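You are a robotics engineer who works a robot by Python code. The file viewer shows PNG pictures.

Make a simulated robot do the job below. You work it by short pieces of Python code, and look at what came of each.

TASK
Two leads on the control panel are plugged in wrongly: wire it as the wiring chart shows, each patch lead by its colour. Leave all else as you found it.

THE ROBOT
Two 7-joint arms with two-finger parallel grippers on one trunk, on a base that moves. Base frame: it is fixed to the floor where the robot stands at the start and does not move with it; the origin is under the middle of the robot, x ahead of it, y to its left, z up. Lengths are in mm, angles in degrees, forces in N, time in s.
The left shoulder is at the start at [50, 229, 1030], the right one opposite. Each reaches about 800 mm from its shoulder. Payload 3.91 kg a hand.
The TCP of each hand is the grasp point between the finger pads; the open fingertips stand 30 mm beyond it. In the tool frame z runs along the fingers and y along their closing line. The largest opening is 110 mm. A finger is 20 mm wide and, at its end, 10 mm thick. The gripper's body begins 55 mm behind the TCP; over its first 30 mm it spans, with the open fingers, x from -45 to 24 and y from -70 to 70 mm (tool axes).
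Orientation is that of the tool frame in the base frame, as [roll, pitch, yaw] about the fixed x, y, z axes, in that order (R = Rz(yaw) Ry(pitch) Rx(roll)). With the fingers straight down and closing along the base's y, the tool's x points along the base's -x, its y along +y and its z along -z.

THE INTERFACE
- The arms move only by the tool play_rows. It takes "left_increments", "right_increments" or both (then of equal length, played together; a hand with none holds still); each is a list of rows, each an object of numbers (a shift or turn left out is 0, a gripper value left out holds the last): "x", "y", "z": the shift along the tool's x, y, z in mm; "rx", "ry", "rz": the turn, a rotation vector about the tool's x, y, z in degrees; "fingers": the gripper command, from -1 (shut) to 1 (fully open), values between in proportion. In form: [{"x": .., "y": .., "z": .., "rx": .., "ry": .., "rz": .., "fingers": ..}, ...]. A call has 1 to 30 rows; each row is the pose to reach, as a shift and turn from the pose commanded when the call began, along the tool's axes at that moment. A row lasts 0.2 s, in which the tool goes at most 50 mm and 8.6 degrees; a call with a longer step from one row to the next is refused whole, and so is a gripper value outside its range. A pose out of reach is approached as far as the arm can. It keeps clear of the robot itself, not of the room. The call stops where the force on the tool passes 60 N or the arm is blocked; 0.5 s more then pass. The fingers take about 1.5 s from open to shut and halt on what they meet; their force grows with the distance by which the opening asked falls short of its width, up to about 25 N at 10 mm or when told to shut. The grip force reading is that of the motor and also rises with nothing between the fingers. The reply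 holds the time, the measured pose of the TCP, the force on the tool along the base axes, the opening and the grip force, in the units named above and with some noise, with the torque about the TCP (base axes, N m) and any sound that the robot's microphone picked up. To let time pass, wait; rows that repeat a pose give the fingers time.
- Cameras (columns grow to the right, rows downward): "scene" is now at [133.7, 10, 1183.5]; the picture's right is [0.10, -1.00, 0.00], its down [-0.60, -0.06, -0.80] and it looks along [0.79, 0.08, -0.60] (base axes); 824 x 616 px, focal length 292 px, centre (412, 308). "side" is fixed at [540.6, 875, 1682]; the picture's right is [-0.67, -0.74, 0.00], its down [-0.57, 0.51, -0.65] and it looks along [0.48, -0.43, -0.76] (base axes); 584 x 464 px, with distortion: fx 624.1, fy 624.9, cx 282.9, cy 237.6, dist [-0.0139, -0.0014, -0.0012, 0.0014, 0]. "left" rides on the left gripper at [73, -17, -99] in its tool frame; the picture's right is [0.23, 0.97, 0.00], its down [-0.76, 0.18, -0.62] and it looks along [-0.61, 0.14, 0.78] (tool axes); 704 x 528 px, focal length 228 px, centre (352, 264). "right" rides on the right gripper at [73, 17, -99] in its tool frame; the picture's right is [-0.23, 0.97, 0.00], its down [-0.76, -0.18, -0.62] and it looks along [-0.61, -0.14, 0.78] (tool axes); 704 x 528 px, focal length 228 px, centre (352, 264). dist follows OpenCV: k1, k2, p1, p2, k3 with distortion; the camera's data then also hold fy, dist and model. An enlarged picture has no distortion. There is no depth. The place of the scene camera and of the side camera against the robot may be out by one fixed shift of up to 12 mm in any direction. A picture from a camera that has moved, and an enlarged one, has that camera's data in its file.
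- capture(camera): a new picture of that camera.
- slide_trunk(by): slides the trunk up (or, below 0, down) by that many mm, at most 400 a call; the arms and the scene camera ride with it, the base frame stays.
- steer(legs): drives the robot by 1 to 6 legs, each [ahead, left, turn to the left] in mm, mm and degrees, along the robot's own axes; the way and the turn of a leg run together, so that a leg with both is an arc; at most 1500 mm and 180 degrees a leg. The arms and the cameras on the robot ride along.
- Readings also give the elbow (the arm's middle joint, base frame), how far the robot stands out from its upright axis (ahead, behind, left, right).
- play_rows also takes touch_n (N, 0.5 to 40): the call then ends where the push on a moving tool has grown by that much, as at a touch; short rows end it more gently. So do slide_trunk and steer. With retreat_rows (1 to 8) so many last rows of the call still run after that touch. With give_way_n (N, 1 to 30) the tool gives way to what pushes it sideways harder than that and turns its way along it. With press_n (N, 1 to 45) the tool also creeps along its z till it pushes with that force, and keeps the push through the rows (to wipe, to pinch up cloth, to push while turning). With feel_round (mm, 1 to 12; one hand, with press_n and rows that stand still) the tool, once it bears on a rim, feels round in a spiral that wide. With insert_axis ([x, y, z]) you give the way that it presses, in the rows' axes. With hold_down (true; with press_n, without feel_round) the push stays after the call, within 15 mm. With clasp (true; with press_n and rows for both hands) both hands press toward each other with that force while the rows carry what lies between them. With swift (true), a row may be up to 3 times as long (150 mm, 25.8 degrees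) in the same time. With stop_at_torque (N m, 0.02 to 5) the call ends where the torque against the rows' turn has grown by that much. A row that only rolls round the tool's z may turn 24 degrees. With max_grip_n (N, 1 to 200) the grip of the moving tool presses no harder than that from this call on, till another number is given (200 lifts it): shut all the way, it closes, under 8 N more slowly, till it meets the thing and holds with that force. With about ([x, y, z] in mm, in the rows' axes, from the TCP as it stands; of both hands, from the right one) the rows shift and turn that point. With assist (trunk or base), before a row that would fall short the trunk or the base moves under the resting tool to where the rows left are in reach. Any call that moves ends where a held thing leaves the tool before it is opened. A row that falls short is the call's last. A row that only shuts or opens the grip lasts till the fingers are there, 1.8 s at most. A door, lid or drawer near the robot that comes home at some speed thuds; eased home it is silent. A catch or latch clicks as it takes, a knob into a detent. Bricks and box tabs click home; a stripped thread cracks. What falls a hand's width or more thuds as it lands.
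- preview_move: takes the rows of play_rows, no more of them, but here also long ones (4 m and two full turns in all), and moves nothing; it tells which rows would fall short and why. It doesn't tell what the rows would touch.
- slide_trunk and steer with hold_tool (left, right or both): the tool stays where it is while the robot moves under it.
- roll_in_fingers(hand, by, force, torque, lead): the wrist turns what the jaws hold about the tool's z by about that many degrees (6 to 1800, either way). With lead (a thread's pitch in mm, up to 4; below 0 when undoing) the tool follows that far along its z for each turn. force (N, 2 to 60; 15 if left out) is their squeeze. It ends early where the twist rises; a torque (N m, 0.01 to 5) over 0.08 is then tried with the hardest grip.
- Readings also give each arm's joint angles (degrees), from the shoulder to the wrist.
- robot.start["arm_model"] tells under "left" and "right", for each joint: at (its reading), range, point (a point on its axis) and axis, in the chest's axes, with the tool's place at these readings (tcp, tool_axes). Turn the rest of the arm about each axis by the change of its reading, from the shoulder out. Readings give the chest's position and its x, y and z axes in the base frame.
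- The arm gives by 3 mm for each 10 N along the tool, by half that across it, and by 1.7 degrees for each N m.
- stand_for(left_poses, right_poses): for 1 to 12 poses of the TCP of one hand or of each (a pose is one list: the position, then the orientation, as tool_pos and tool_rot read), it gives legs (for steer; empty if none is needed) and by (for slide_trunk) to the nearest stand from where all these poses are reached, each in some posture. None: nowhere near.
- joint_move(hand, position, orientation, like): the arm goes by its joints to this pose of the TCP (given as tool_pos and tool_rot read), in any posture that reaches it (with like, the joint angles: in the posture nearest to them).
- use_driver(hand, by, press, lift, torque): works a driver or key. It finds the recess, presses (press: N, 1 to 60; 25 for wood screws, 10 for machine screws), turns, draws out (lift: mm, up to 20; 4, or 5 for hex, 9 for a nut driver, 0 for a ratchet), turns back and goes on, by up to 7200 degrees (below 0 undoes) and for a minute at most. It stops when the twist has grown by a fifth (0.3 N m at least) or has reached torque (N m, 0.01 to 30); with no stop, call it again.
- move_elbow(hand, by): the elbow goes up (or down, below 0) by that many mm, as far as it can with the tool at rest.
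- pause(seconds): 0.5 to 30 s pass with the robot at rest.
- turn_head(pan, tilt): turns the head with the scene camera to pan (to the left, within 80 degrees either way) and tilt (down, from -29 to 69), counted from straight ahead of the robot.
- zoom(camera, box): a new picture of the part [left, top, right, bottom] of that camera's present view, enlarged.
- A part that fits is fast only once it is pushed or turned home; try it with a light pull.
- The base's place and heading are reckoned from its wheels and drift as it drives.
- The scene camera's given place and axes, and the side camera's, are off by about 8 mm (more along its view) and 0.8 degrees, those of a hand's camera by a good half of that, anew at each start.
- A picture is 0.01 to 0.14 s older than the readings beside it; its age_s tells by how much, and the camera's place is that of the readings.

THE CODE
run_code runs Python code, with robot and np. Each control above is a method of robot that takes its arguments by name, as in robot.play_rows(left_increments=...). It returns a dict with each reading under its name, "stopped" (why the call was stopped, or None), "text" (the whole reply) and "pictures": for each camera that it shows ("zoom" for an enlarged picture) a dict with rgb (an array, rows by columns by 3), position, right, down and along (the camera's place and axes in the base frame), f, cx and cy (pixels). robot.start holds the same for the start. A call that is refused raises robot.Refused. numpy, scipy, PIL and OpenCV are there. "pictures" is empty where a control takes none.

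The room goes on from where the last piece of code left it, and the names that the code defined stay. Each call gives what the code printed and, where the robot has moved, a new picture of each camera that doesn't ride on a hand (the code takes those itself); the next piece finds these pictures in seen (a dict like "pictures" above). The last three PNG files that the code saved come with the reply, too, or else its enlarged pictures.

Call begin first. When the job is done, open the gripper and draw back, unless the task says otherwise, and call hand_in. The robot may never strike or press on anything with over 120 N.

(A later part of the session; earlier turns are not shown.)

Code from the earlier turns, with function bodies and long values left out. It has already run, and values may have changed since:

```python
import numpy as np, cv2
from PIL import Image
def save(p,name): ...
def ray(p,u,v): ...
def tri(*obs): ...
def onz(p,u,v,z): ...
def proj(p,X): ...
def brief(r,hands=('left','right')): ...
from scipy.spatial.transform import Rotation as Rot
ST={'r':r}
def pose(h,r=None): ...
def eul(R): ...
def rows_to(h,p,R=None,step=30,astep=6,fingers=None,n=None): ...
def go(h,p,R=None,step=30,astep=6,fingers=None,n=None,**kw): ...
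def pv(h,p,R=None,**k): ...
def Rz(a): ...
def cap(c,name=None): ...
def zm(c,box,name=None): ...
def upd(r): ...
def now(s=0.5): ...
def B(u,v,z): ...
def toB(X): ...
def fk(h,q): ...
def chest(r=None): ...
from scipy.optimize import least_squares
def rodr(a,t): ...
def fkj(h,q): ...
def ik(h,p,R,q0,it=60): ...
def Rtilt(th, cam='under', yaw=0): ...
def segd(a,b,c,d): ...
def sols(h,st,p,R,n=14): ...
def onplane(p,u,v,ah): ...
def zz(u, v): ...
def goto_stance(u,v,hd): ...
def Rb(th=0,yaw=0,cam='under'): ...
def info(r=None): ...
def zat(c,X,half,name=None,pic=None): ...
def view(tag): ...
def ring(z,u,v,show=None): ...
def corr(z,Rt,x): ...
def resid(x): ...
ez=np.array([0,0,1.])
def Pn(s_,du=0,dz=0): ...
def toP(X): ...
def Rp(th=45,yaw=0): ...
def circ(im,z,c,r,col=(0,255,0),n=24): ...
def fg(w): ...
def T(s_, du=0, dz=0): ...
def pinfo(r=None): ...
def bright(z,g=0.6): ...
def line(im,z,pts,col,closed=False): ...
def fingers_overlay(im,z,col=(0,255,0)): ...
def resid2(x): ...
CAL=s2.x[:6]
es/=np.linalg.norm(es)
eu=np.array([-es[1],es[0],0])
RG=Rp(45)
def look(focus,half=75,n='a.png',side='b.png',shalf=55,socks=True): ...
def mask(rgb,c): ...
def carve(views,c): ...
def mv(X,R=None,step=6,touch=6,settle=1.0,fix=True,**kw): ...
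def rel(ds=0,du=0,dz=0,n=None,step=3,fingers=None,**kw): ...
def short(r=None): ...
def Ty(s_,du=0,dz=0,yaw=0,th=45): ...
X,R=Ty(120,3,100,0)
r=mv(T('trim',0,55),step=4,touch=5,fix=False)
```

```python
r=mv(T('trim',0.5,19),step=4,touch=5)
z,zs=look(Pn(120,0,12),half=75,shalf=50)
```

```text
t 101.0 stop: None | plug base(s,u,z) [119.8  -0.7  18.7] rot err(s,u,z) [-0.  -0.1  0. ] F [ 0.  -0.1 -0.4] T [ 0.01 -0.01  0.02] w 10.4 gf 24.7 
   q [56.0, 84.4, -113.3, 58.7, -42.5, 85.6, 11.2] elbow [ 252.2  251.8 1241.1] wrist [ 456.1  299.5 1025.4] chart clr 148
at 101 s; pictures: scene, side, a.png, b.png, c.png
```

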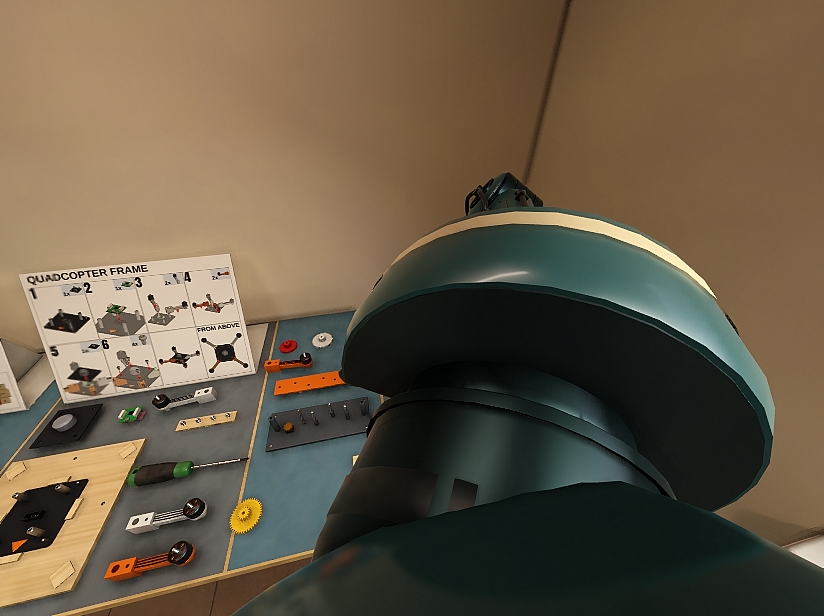

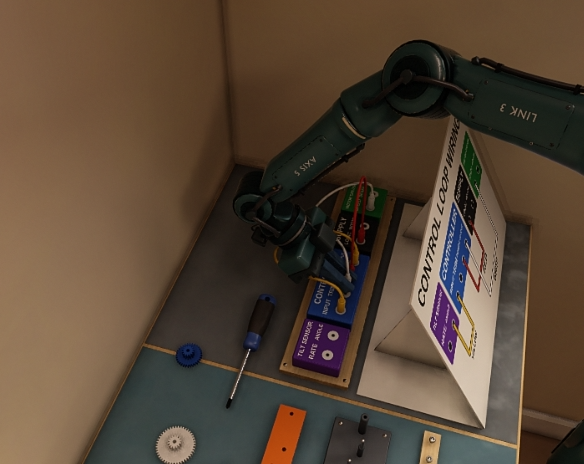

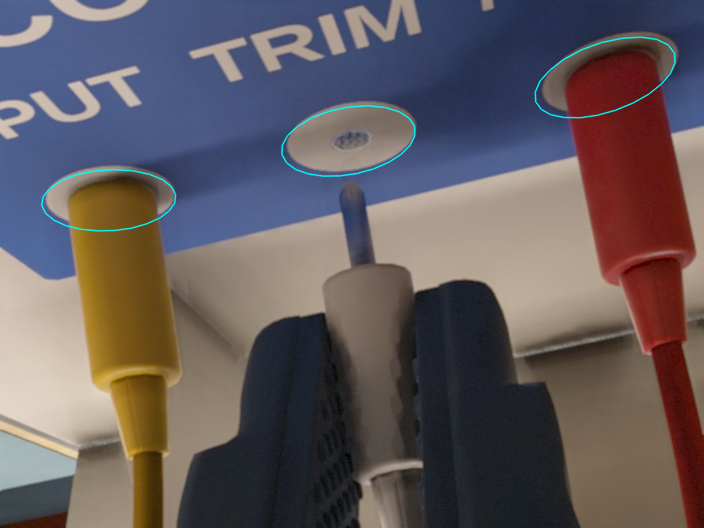

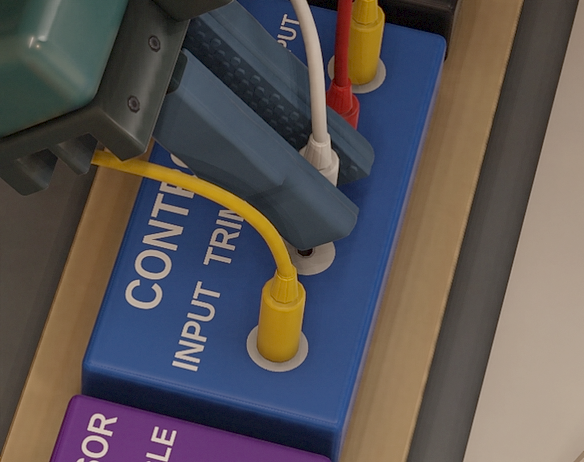

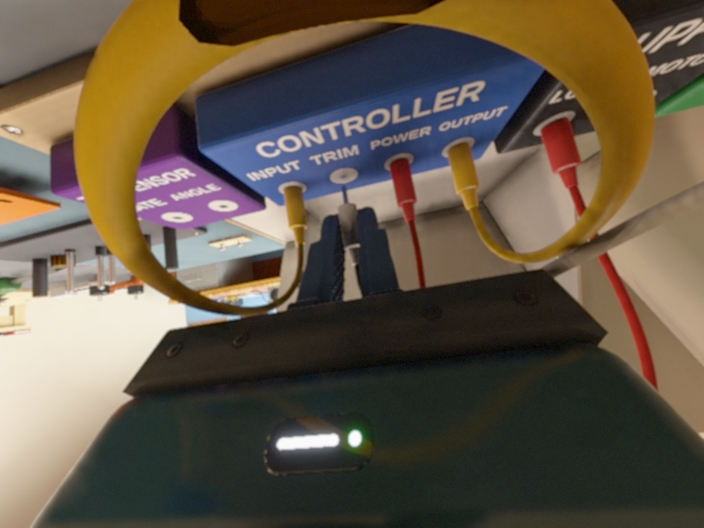

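```python
r=rel(ds=0.9,du=0.8); r=now(0.5); short()
for i in range(4):
    r=rel(dz=-3,step=1,touch_n=4); short()
    if r['stopped']: break
z,zs=look(Pn(120,0,12),half=75,shalf=50)
```

```text
102.0 None [120.8   0.8  18.2] F [-0.2 -0.1  0.6] w 10.4 []
102.9 None [121.    1.6  15.5] F [0.2 0.8 0.3] w 10.4 []
103.7 None [121.8   2.8  12.6] F [-0.1 -0.3  0.3] w 10.4 []
104.6 None [119.6   0.6   9.7] F [ 0.7 -1.3  1.6] w 10.4 []
105.5 None [120.9   0.2   5.7] F [-0.5 -0.5  3.1] w 10.4 []
at 106 s; pictures: scene, side, a.png, b.png, c.png
```

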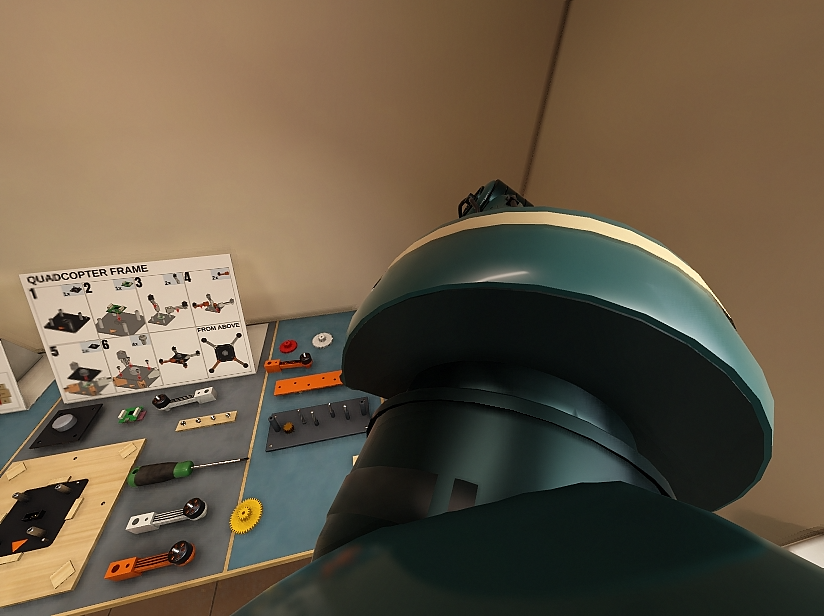

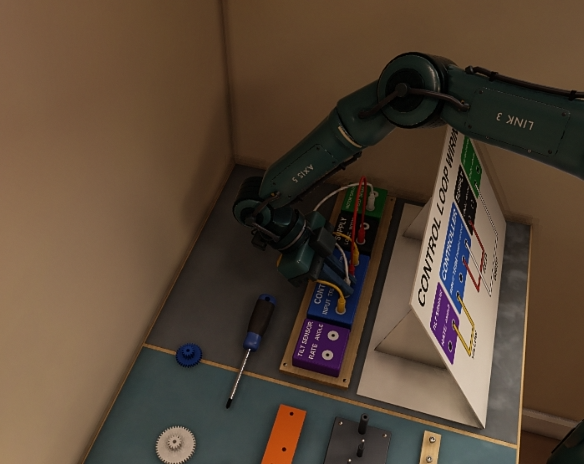

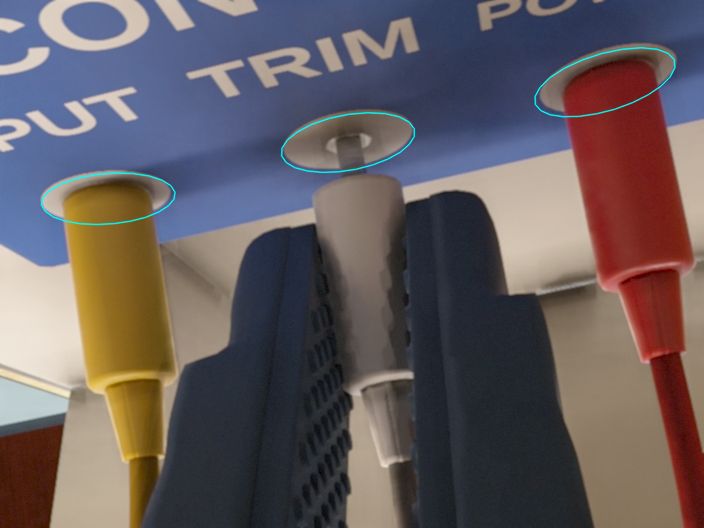

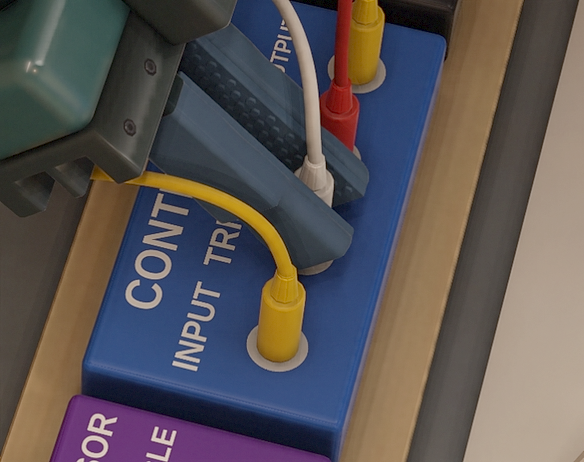

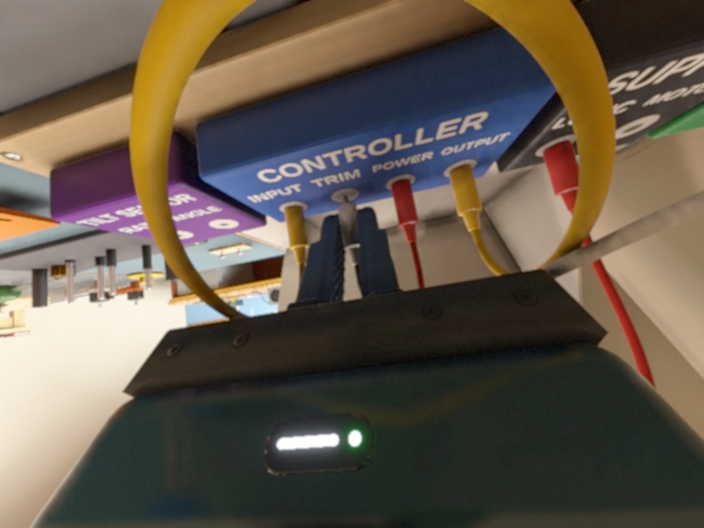

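```python
def push_home(fmax=16,nmax=10):
    for i in range(nmax):
        r=rel(dz=-1.5,step=0.75,touch_n=15); short()
        r=now(0.5)
        if r['right_wrist_force'][2]>fmax: break
    short()
push_home()
z,zs=look(Pn(120,0,12),half=75,shalf=50)
```

```text
106.3 None [120.9   0.4   5.6] F [-0.8 -0.3  3.7] w 10.4 []
107.3 None [120.9   0.4   5.3] F [-1.6 -1.4  4.9] w 10.4 []
108.4 None [119.8   0.3   3.7] F [-1.6 -2.5  8.2] w 10.4 []
109.7 None [120.3   1.5   4. ] F [-0.7 -2.5 10.4] w 10.4 []
110.9 None [1.201e+02 1.000e-01 1.400e+00] F [-0.  -0.8  9.9] w 10.4 []
112.1 None [1.204e+02 1.500e+00 1.000e-01] F [-0.6 -1.9  9. ] w 10.4 [('heard', 'snap')]
113.2 None [121.1   0.6  -0.3] F [-1.5 -2.9 11.2] w 10.4 []
114.3 None [121.1   0.6  -0.4] F [ 0.  -1.3 14.3] w 10.4 []
115.5 None [121.2   0.7  -0.4] F [-0.7 -2.2 17.4] w 10.4 []
116.0 None [121.2   0.7  -0.4] F [-1.1 -1.9 16.4] w 10.4 []
at 116 s; pictures: scene, side, a.png, b.png, c.png
```

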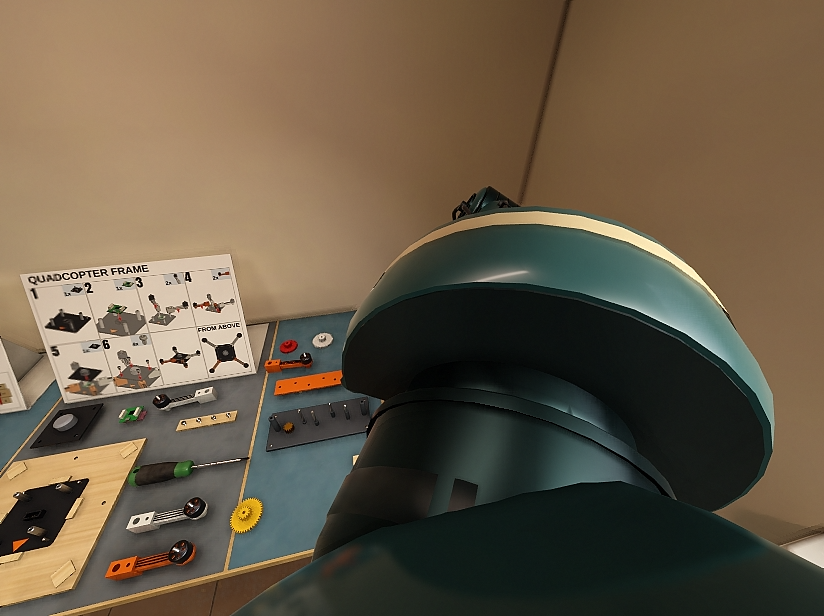

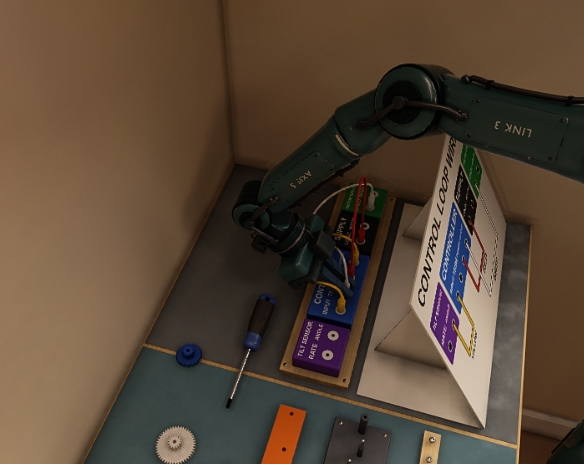

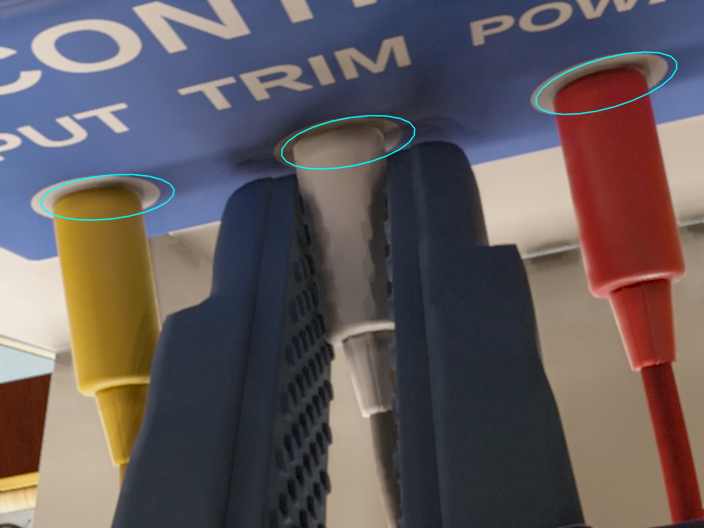

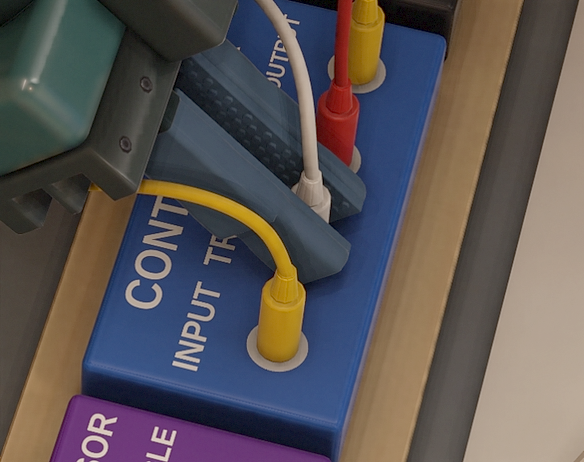

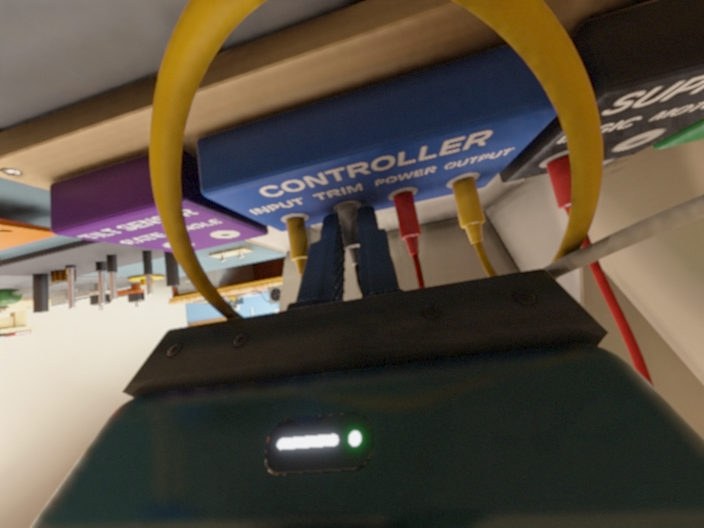

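```python
def unload():
    for i in range(5):
        F=ST['r']['right_wrist_force'][2]
        if F<2.5: break
        rel(dz=min(4,F/2.6),step=1.5); now(0.5); short()
unload()
r=upd(robot.play_rows(right_increments=[{'fingers':fg(22)}])); r=now(0.5); short()
r=rel(du=22,dz=30,step=4,touch_n=5); short()
r=rel(du=8,dz=80,step=5,touch_n=5); r=now(1); pinfo()
z,zs=look(Pn(170,10,50),half=170,shalf=90,socks=False)
```

```text
117.2 None [121.2   0.7  -0.5] F [-0.7 -2.2  8.5] w 10.4 []
118.4 None [121.1   0.5  -0.4] F [-0.5 -1.7 -0.2] w 10.4 []
119.5 None [120.1   1.    0.2] F [-0.1 -0.3  0. ] w 22.7 []
122.0 None [120.4  24.3  29.6] F [-0.4 -0.7  0.9] w 22.7 []
t 126.8 stop: None | plug base(s,u,z) [121.1  32.6 109.1] rot err(s,u,z) [-0.2 -0.1 -0. ] F [-0.8  0.5 -1.1] T [0.01 0.01 0.  ] w 22.7 gf 0.1 
   q [64.7, 92.1, -102.7, 60.2, -53.8, 101.3, 17.1] elbow [ 239.3  224.  1266.6] wrist [ 488.4  297.8 1115.2] chart clr 180
at 127 s; pictures: scene, side, a.png, b.png, c.png
```

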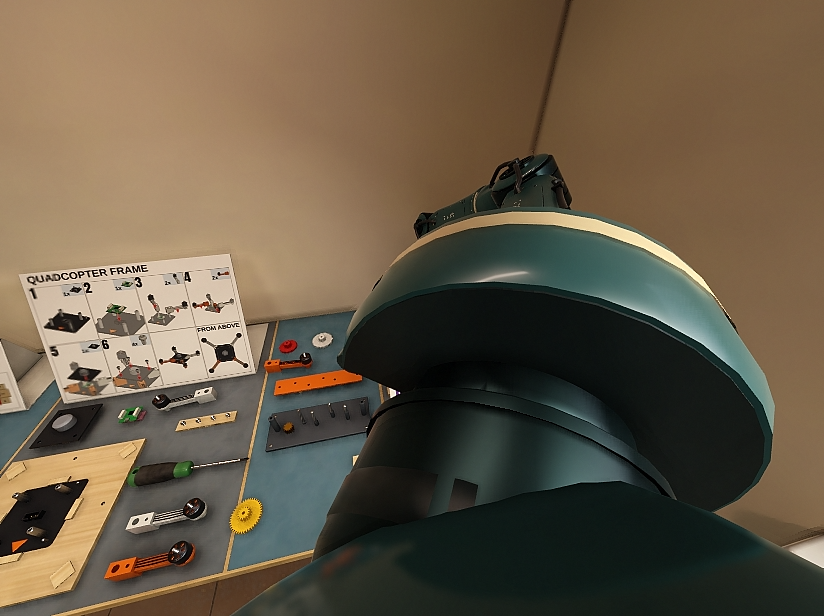

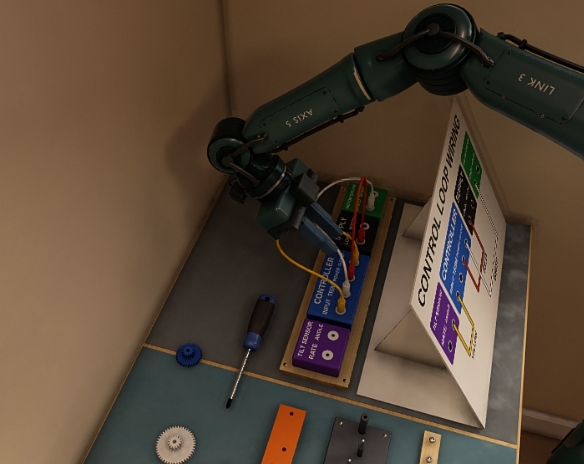

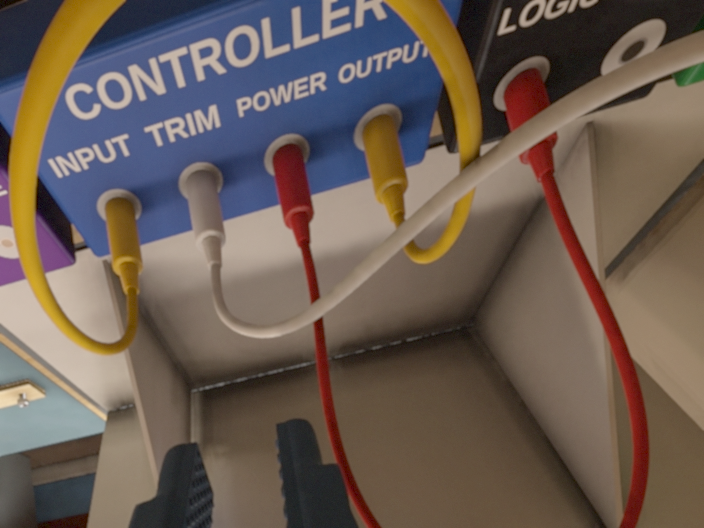

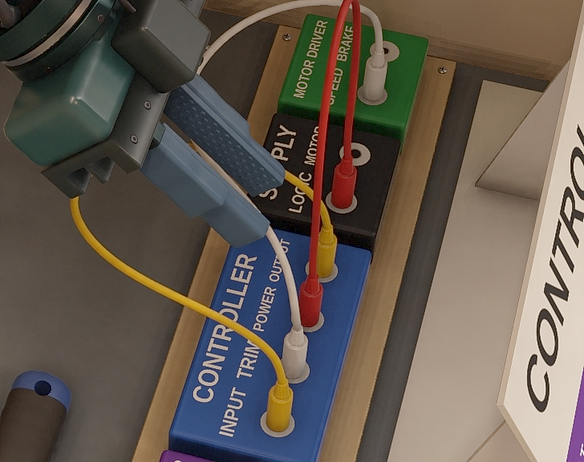

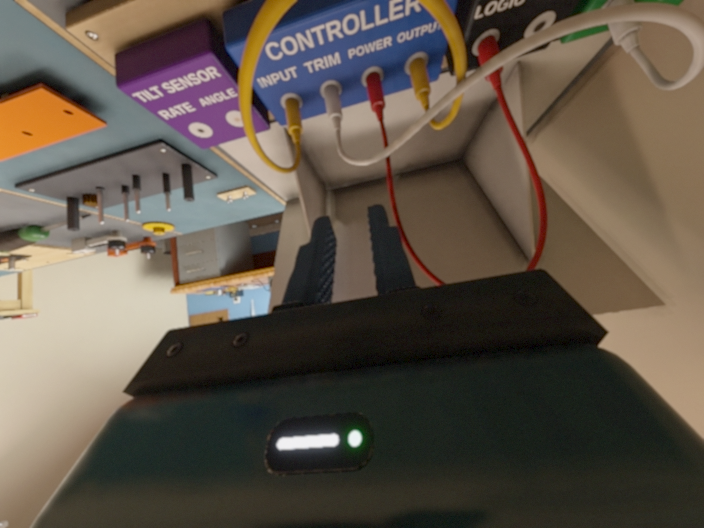

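```python
p,R=pose('right'); HA=corr(cap('right'),R,CAL)
X,R=Ty(170,45,190,0,20); print(pv('right',X,R))
r=mv(X,R,step=15,touch=None,fix=False)
p,R=pose('right'); HB0=cap('right'); HB=corr(zat('right',Pn(200,50,50),140,None,HB0),R,CAL)
Image.fromarray(bright(HB)).save('a.png'); Image.fromarray(bright(HA)).save('c.png')
SZ=zm('side',[265,165,405,305]); Image.fromarray(bright(SZ)).save('b.png')
```

```text
every row is in reach
t 130.1 stop: None | plug base(s,u,z) [169.7  43.8 189.9] rot err(s,u,z) [25.2  0.   0.1] F [1.4 0.1 1.1] T [ 0.01 -0.03 -0.01] w 22.7 gf 0.1 
   q [72.8, 117.0, -88.6, 86.3, -72.4, 94.5, 25.8] elbow [ 154.1  131.8 1310.9] wrist [ 423.2  248.6 1244.7] chart clr 214
at 130 s; pictures: scene, side, a.png, c.png, b.png
```

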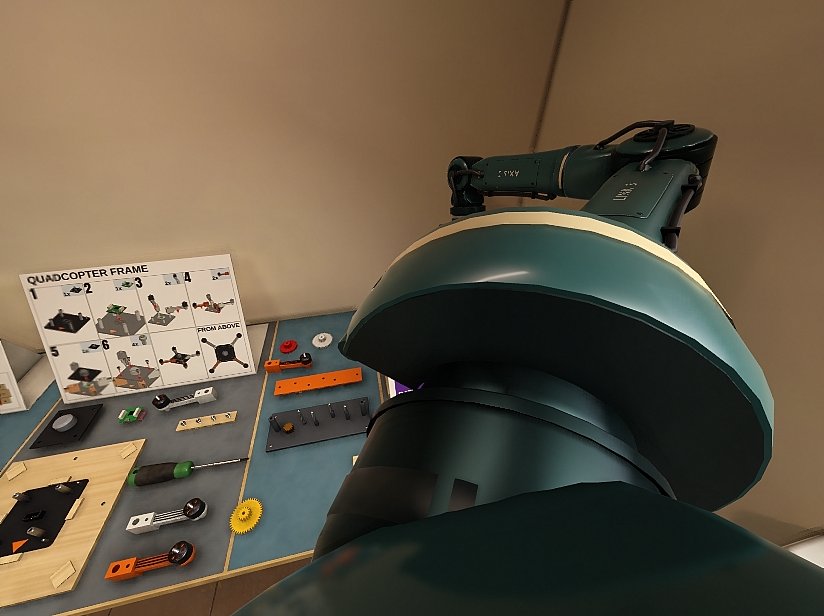

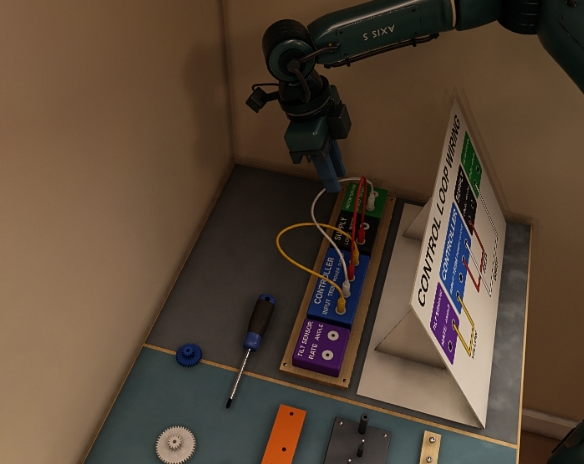

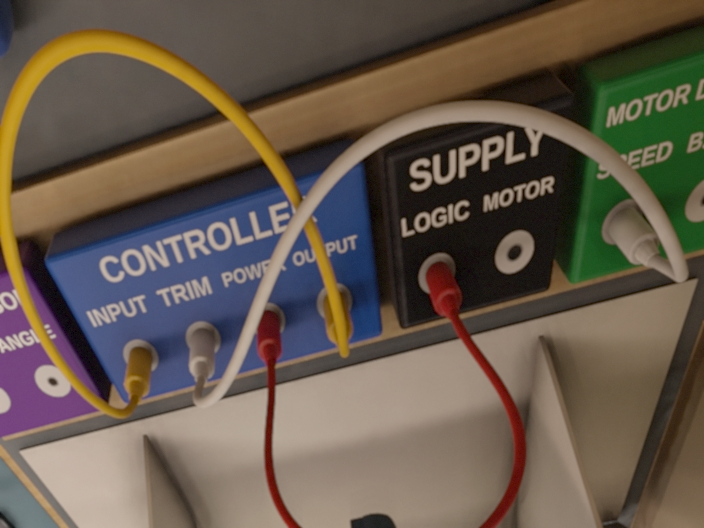

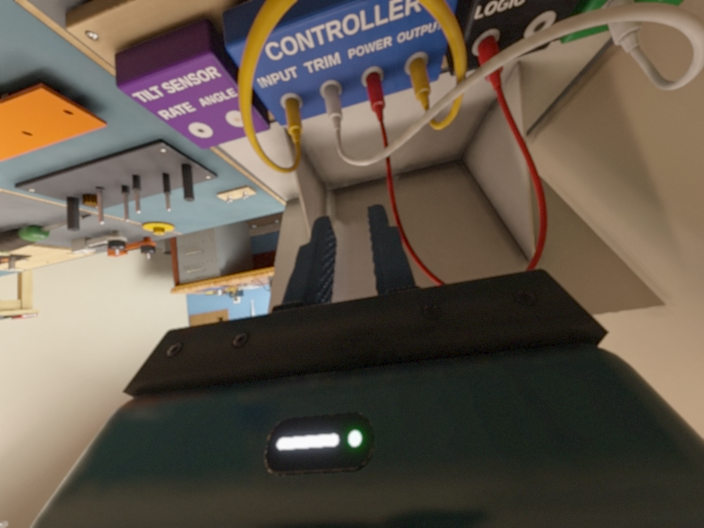

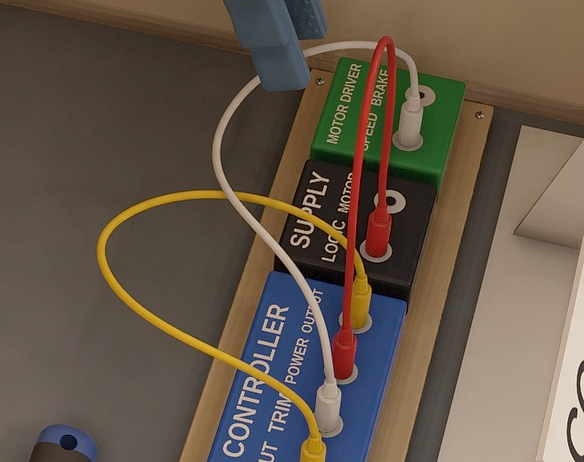

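```python
# side camera: small turn fitted on socket centres in this zoom
pts=[('trim',328,420),('power',343,373),('output',357,321),('logic',377,251),('motor',390,201),('speed',408,142),('brake',419,96)]
def scorr(z,x):
    dR=Rot.from_rotvec(np.radians(x[3:6])).as_matrix(); o=dict(z); o['position']=z['position']+x[:3]
    for kk in ('right','down','along'): o[kk]=dR@z[kk]
    return o
def pr(z,X):
    d=X-z['position'];w=d@z['along'];return np.array([z['cx']+z['f']*(d@z['right'])/w,z['cy']+z['f']*(d@z['down'])/w])
ss=least_squares(lambda x:np.r_[np.concatenate([pr(scorr(SZ,x),Pn(n))-[u,v] for n,u,v in pts]),x[:3]/8,x[3:]/0.8],np.zeros(6)); SCAL=ss.x; print(SCAL.round(2),ss.fun.round(1))
def dens(P,n=20):
    P=np.array(P,float); return np.vstack([np.linspace(a,b,n,endpoint=False) for a,b in zip(P[:-1],P[1:])]+[P[-1:]])
def match(z1,P1,z2,P2):
    Q=dens(P2)
    for u,v in P1:
        o,d=ray(z1,u,v); best=[]
        for a,b in Q:
            o2,d2=ray(z2,a,b); n=np.cross(d,d2); best.append(abs((o2-o)@n)/np.linalg.norm(n))
        best=np.array(best); loc=[i for i in range(1,len(Q)-1) if best[i]<best[i-1] and best[i]<=best[i+1] and best[i]<3]
        print((u,v),[toP(tri((z1,u,v),(z2,*Q[i]))[0]).round().tolist() for i in loc])
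SZc=scorr(SZ,SCAL)
print('white'); match(HB,[(212,398),(240,350),(265,290),(305,212),(350,158),(410,125),(480,112),(560,128),(630,180)],SZc,[(331,385),(326,345),(305,288),(270,240),(235,203),(218,165),(222,125),(250,88),(305,53),(350,43),(395,50),(413,70),(414,95)])
print('yellow'); match(HB,[(100,405),(40,325),(8,230),(15,110),(60,52),(130,45),(220,100),(285,180),(320,250),(342,330)],SZc,[(313,440),(295,405),(255,375),(190,343),(135,305),(102,260),(115,220),(170,197),(230,193),(300,212),(345,243),(361,275)])
```

```text
[-17.43  27.7    7.65  -0.19  -0.24   0.79] [ 0.3  2.9 -0.2 -1.8 -0.3  0.5 -0.  -1.9 -0.4  3.   0.  -3.8  0.6  1.1
 -2.2  3.5  1.  -0.2 -0.3  1. ]
white
(212, 398) [[133.0, 20.0, 81.0], [134.0, 23.0, 87.0], [153.0, 70.0, 163.0]]
(240, 350) [[142.0, 8.0, 31.0], [150.0, 37.0, 85.0], [161.0, 72.0, 149.0]]
(265, 290) [[166.0, 56.0, 88.0], [169.0, 74.0, 128.0]]
(305, 212) [[184.0, 78.0, 101.0]]
(350, 158) [[200.0, 82.0, 84.0]]
(410, 125) [[249.0, 18.0, -130.0], [229.0, 61.0, 6.0], [218.0, 85.0, 83.0]]
(480, 112) [[237.0, 84.0, 85.0]]
(560, 128) [[259.0, 76.0, 88.0]]
(630, 180) [[281.0, 59.0, 91.0]]
yellow
(100, 405) [[82.0, 20.0, 67.0], [120.0, 69.0, 151.0]]
(40, 325) [[86.0, 63.0, 84.0], [115.0, 89.0, 145.0]]
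(8, 230) [[96.0, 92.0, 89.0], [115.0, 104.0, 132.0]]
(15, 110) [[115.0, 115.0, 90.0], [118.0, 116.0, 98.0]]
(60, 52) [[128.0, 120.0, 75.0], [130.0, 120.0, 82.0]]
(130, 45) [[140.0, 110.0, 37.0], [149.0, 118.0, 87.0]]
(220, 100) [[158.0, 81.0, -13.0], [167.0, 103.0, 85.0]]
(285, 180) [[175.0, 34.0, -61.0], [180.0, 82.0, 84.0]]
(320, 250) [[186.0, 59.0, 79.0]]
(342, 330) [[189.0, 25.0, 68.0]]
at 130 s; pictures: none, as the robot has not moved
```

```python
def Tf(s_,du,dz,th,yaw=0):
    R=Rp(th,yaw); return Pn(s_,du,dz)-30*R[:,2],R
X,R=Tf(178,100,125,15,10); print(pv('right',X,R))
r=mv(X,R,step=12,touch=None,fix=False,fingers=fg(70))
X,R=Tf(178,96,55,15,10); r=mv(X,R,step=5,touch=5,fix=False)
z,zs=look(Pn(180,70,70),half=200,shalf=90,socks=False)
```

```text
every row is in reach
t 133.0 stop: None | plug base(s,u,z) [178.3 102.5 116.7] rot err(s,u,z) [29.6  2.6  9.7] F [-0.4  0.4 -0.1] T [-0.02 -0.02  0.  ] w 70.4 gf 0.1 
   q [76.0, 105.5, -102.2, 70.8, -74.5, 82.2, 9.8] elbow [ 198.3  169.  1288.3] wrist [ 464.7  251.9 1176.2] chart clr 192
t 137.5 stop: None | plug base(s,u,z) [176.8  98.7  48.8] rot err(s,u,z) [29.9  2.4  9.8] F [ 0.8 -0.2 -0.7] T [-0.03 -0.01  0.01] w 70.4 gf 0.1 
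   q [72.3, 98.9, -114.3, 66.1, -65.4, 68.7, 6.5] elbow [ 219.3  193.9 1278.2] wrist [ 459.8  252.8 1107.6] chart clr 173
at 138 s; pictures: scene, side, a.png, b.png, c.png
```

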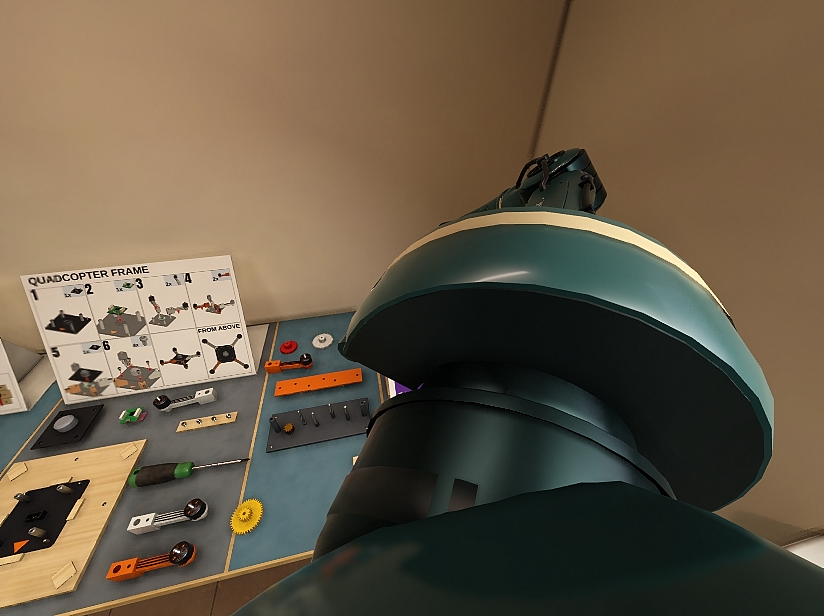

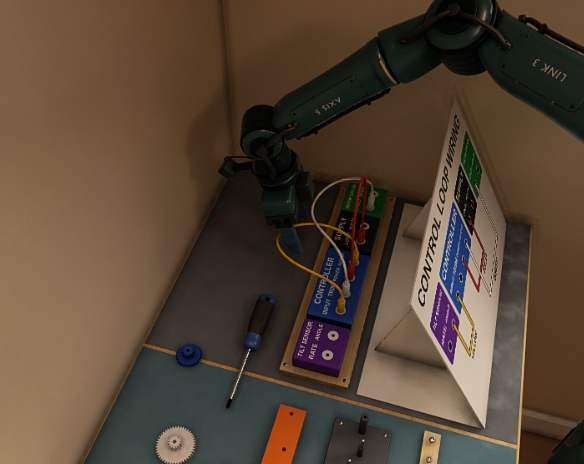

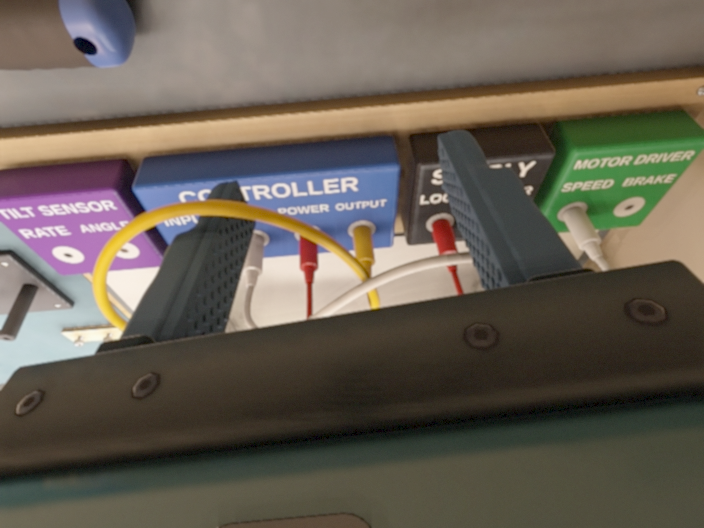

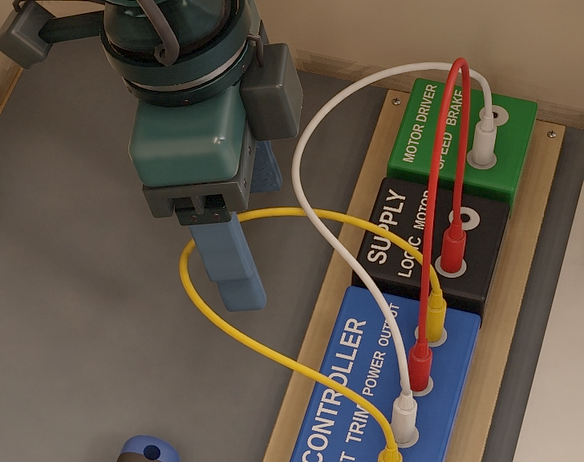

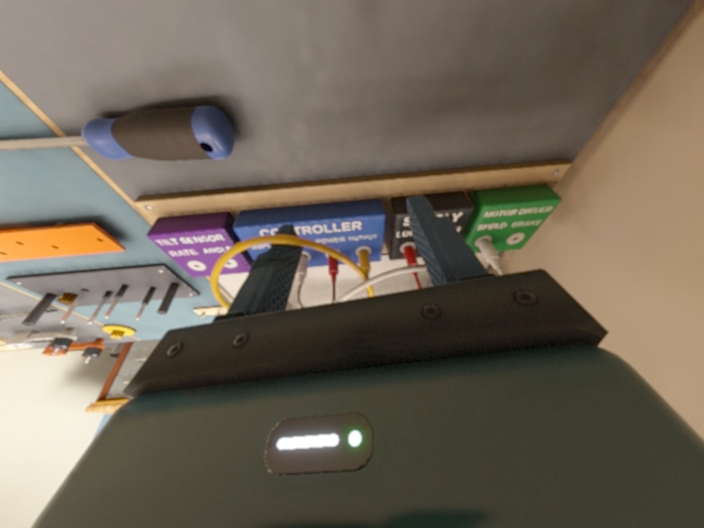

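```python
X,R=Tf(183,55,38,32,5); print(pv('right',X,R))
r=mv(X,R,step=4,touch=5,fix=False)
r=upd(robot.play_rows(right_increments=[{'fingers':fg(34)}]))
X,R=Tf(187,25,30,45,0); r=mv(X,R,step=4,touch=5,fix=False)
z,zs=look(Pn(188,10,35),half=120,shalf=70)
```

```text
every row is in reach
t 141.2 stop: None | plug base(s,u,z) [182.5  60.8  26.4] rot err(s,u,z) [13.2  0.9  5.2] F [ 0.7  0.  -0.3] T [ 0.02  0.03 -0.01] w 70.4 gf 0.1 
   q [65.0, 87.5, -123.3, 51.2, -45.7, 79.3, -1.0] elbow [ 246.9  240.1 1254.2] wrist [ 478.3  245.7 1062.3] chart clr 164
t 144.9 stop: None | plug base(s,u,z) [186.2  31.6  19.1] rot err(s,u,z) [0.1 0.1 0.1] F [-0.5  1.4  0.2] T [ 0.03  0.03 -0.01] w 34.4 gf 0.0 
   q [48.9, 77.7, -121.7, 36.2, -30.1, 92.4, -6.3] elbow [ 257.3  274.2 1213.2] wrist [ 489.3  235.1 1025.9] chart clr 139
at 145 s; pictures: scene, side, a.png, b.png, c.png
```

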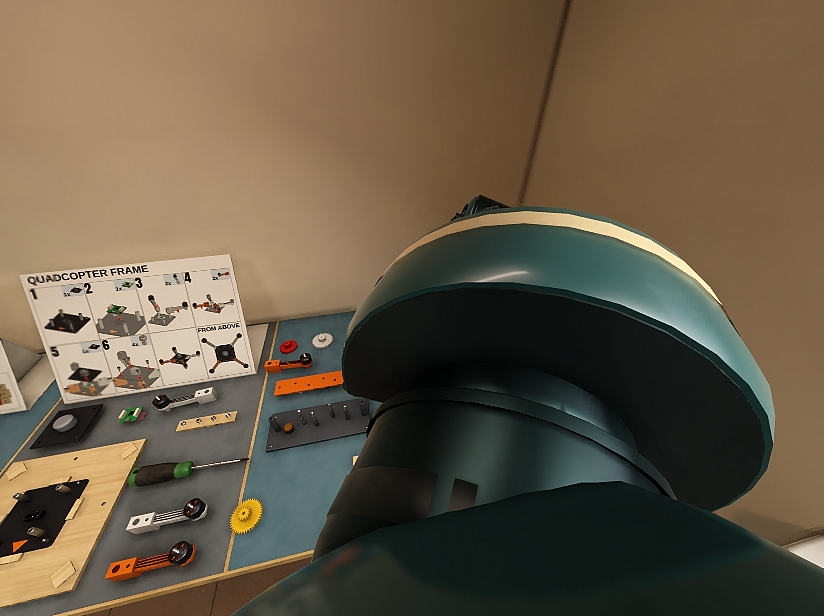

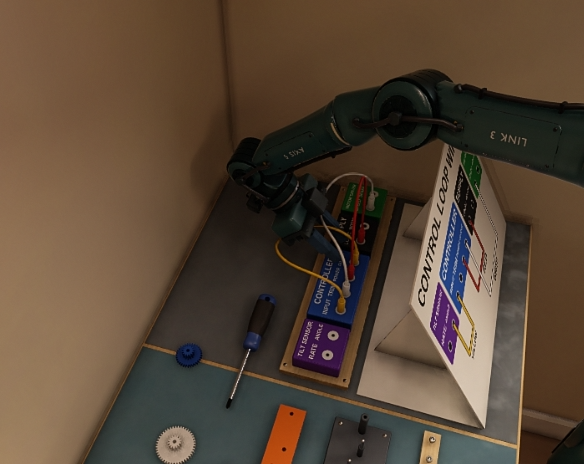

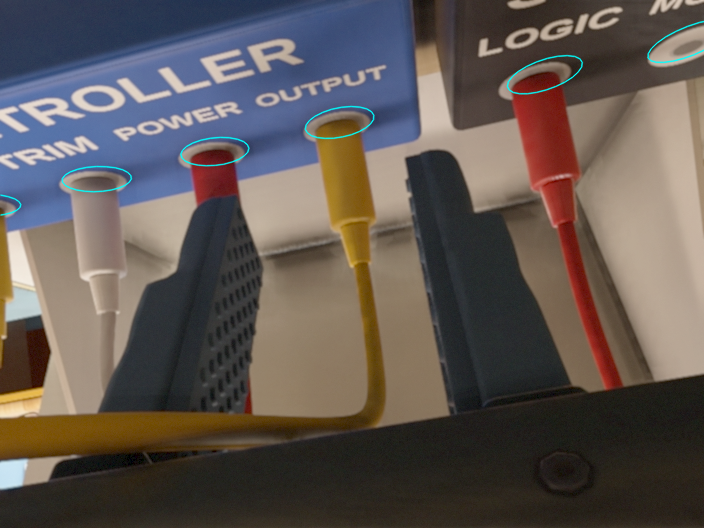

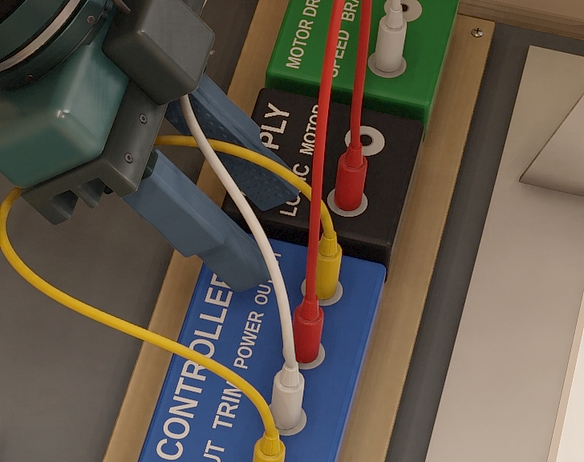

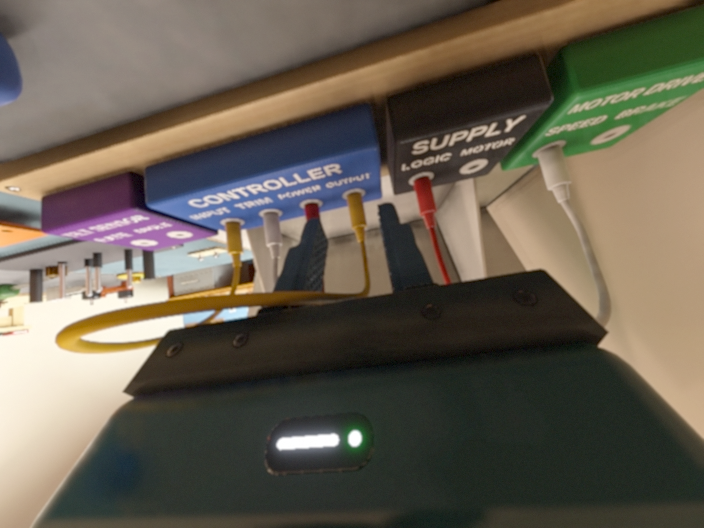

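```python
r=upd(robot.play_rows(right_increments=[{'fingers':fg(23)}])); now(0.5)
r=mv(T('output',14,9),step=3,touch=5,fix=False)
r=mv(T('output',0.5,0),step=3,touch=5)
z,zs=look(Pn(188,0,15),half=75,shalf=50)
```

```text
t 148.7 stop: None | plug base(s,u,z) [188.   14.9   9.8] rot err(s,u,z) [-0.3  0.1  0.2] F [0.7 0.2 0. ] T [0.06 0.01 0.  ] w 23.6 gf 0.2 
   q [48.2, 79.4, -121.5, 41.6, -30.3, 88.8, -5.4] elbow [ 255.4  266.8 1218.5] wrist [ 473.9  232.8 1014.7] chart clr 139
t 153.0 stop: None | plug base(s,u,z) [187.8   1.5  -1.9] rot err(s,u,z) [ 0.1 -0.4  0.1] F [ 0.2 -0.  -0.2] T [ 0.01 -0.02  0.02] w 23.6 gf 0.1 
   q [48.0, 80.6, -121.4, 46.4, -31.2, 85.0, -3.5] elbow [ 254.2  261.9 1222.6] wrist [ 460.   235.2 1005. ] chart clr 137
at 153 s; pictures: scene, side, a.png, b.png, c.png
```

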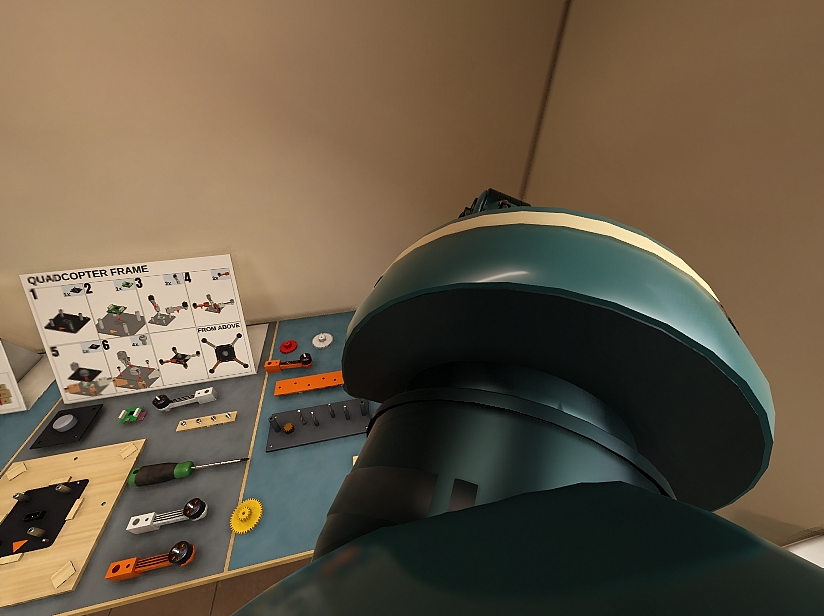

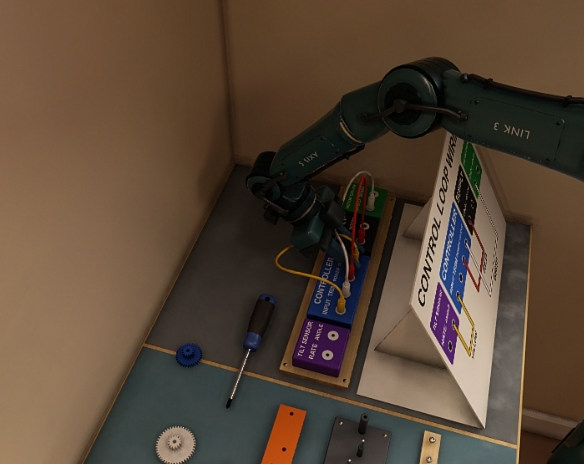

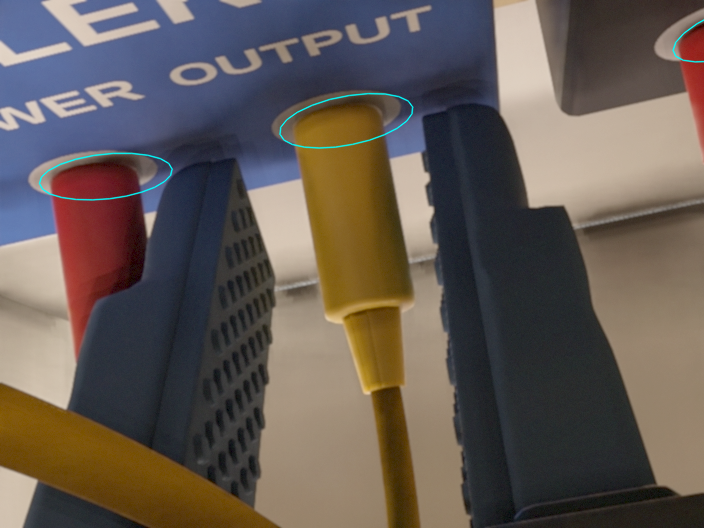

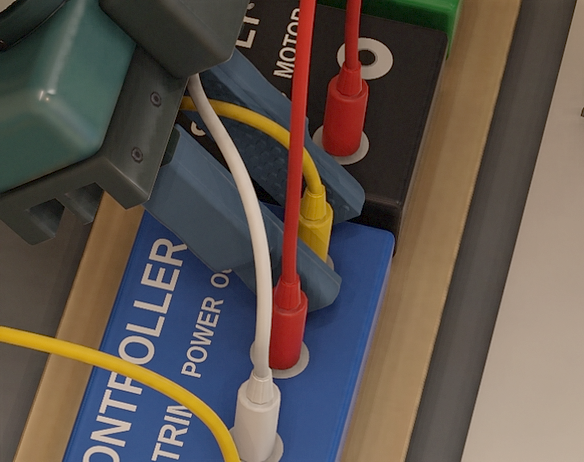

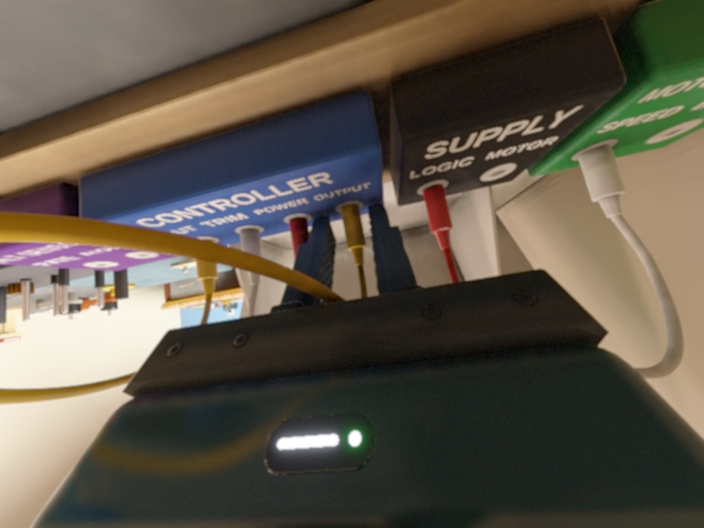

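```python
r=rel(ds=0.4,du=-1,dz=1.3); now(0.5); short()
r=upd(robot.play_rows(right_increments=[{'fingers':-1}])); r=now(1); pinfo()
zY,_=look(Pn(188,0,15),half=75,shalf=50); SEAT_Y=pose('right')
Image.open('a.png').save('y_seat.png')
for i in range(5):
    r=rel(dz=4,step=1.5,touch_n=25); short()
    if r['stopped']: break
now(0.5)
z,zs=look(Pn(188,0,20),half=75,shalf=70)
```

```text
154.0 None [ 1.858e+02  1.200e+00 -1.000e-01] F [ 0.9 -0.7  0.8] w 23.6 []
t 155.8 stop: None | plug base(s,u,z) [189.4   0.5  -0.3] rot err(s,u,z) [-0.4 -0.6  0.1] F [2.6 0.4 0.1] T [ 0.02 -0.1   0.04] w 10.5 gf 24.9 
   q [47.9, 80.5, -121.5, 46.1, -31.2, 85.6, -3.6] elbow [ 254.2  261.9 1222.1] wrist [ 460.4  234.2 1005. ] chart clr 136
156.9 None [187.6   0.2   0.9] F [ 2.9 -0.4 -9.8] w 10.5 []
157.8 None [188.5  -0.5   6.9] F [ 2.2 -0.2 -3.7] w 10.5 []
158.8 None [188.2  -0.2  11.9] F [2.  0.2 0.4] w 10.5 [('heard', 'pop')]
159.9 None [188.4   0.6  17.2] F [0.1 0.2 1. ] w 10.5 []
160.9 None [188.    0.5  20.7] F [0.  0.8 0.2] w 10.5 []
at 161 s; pictures: scene, side, a.png, b.png, c.png
```

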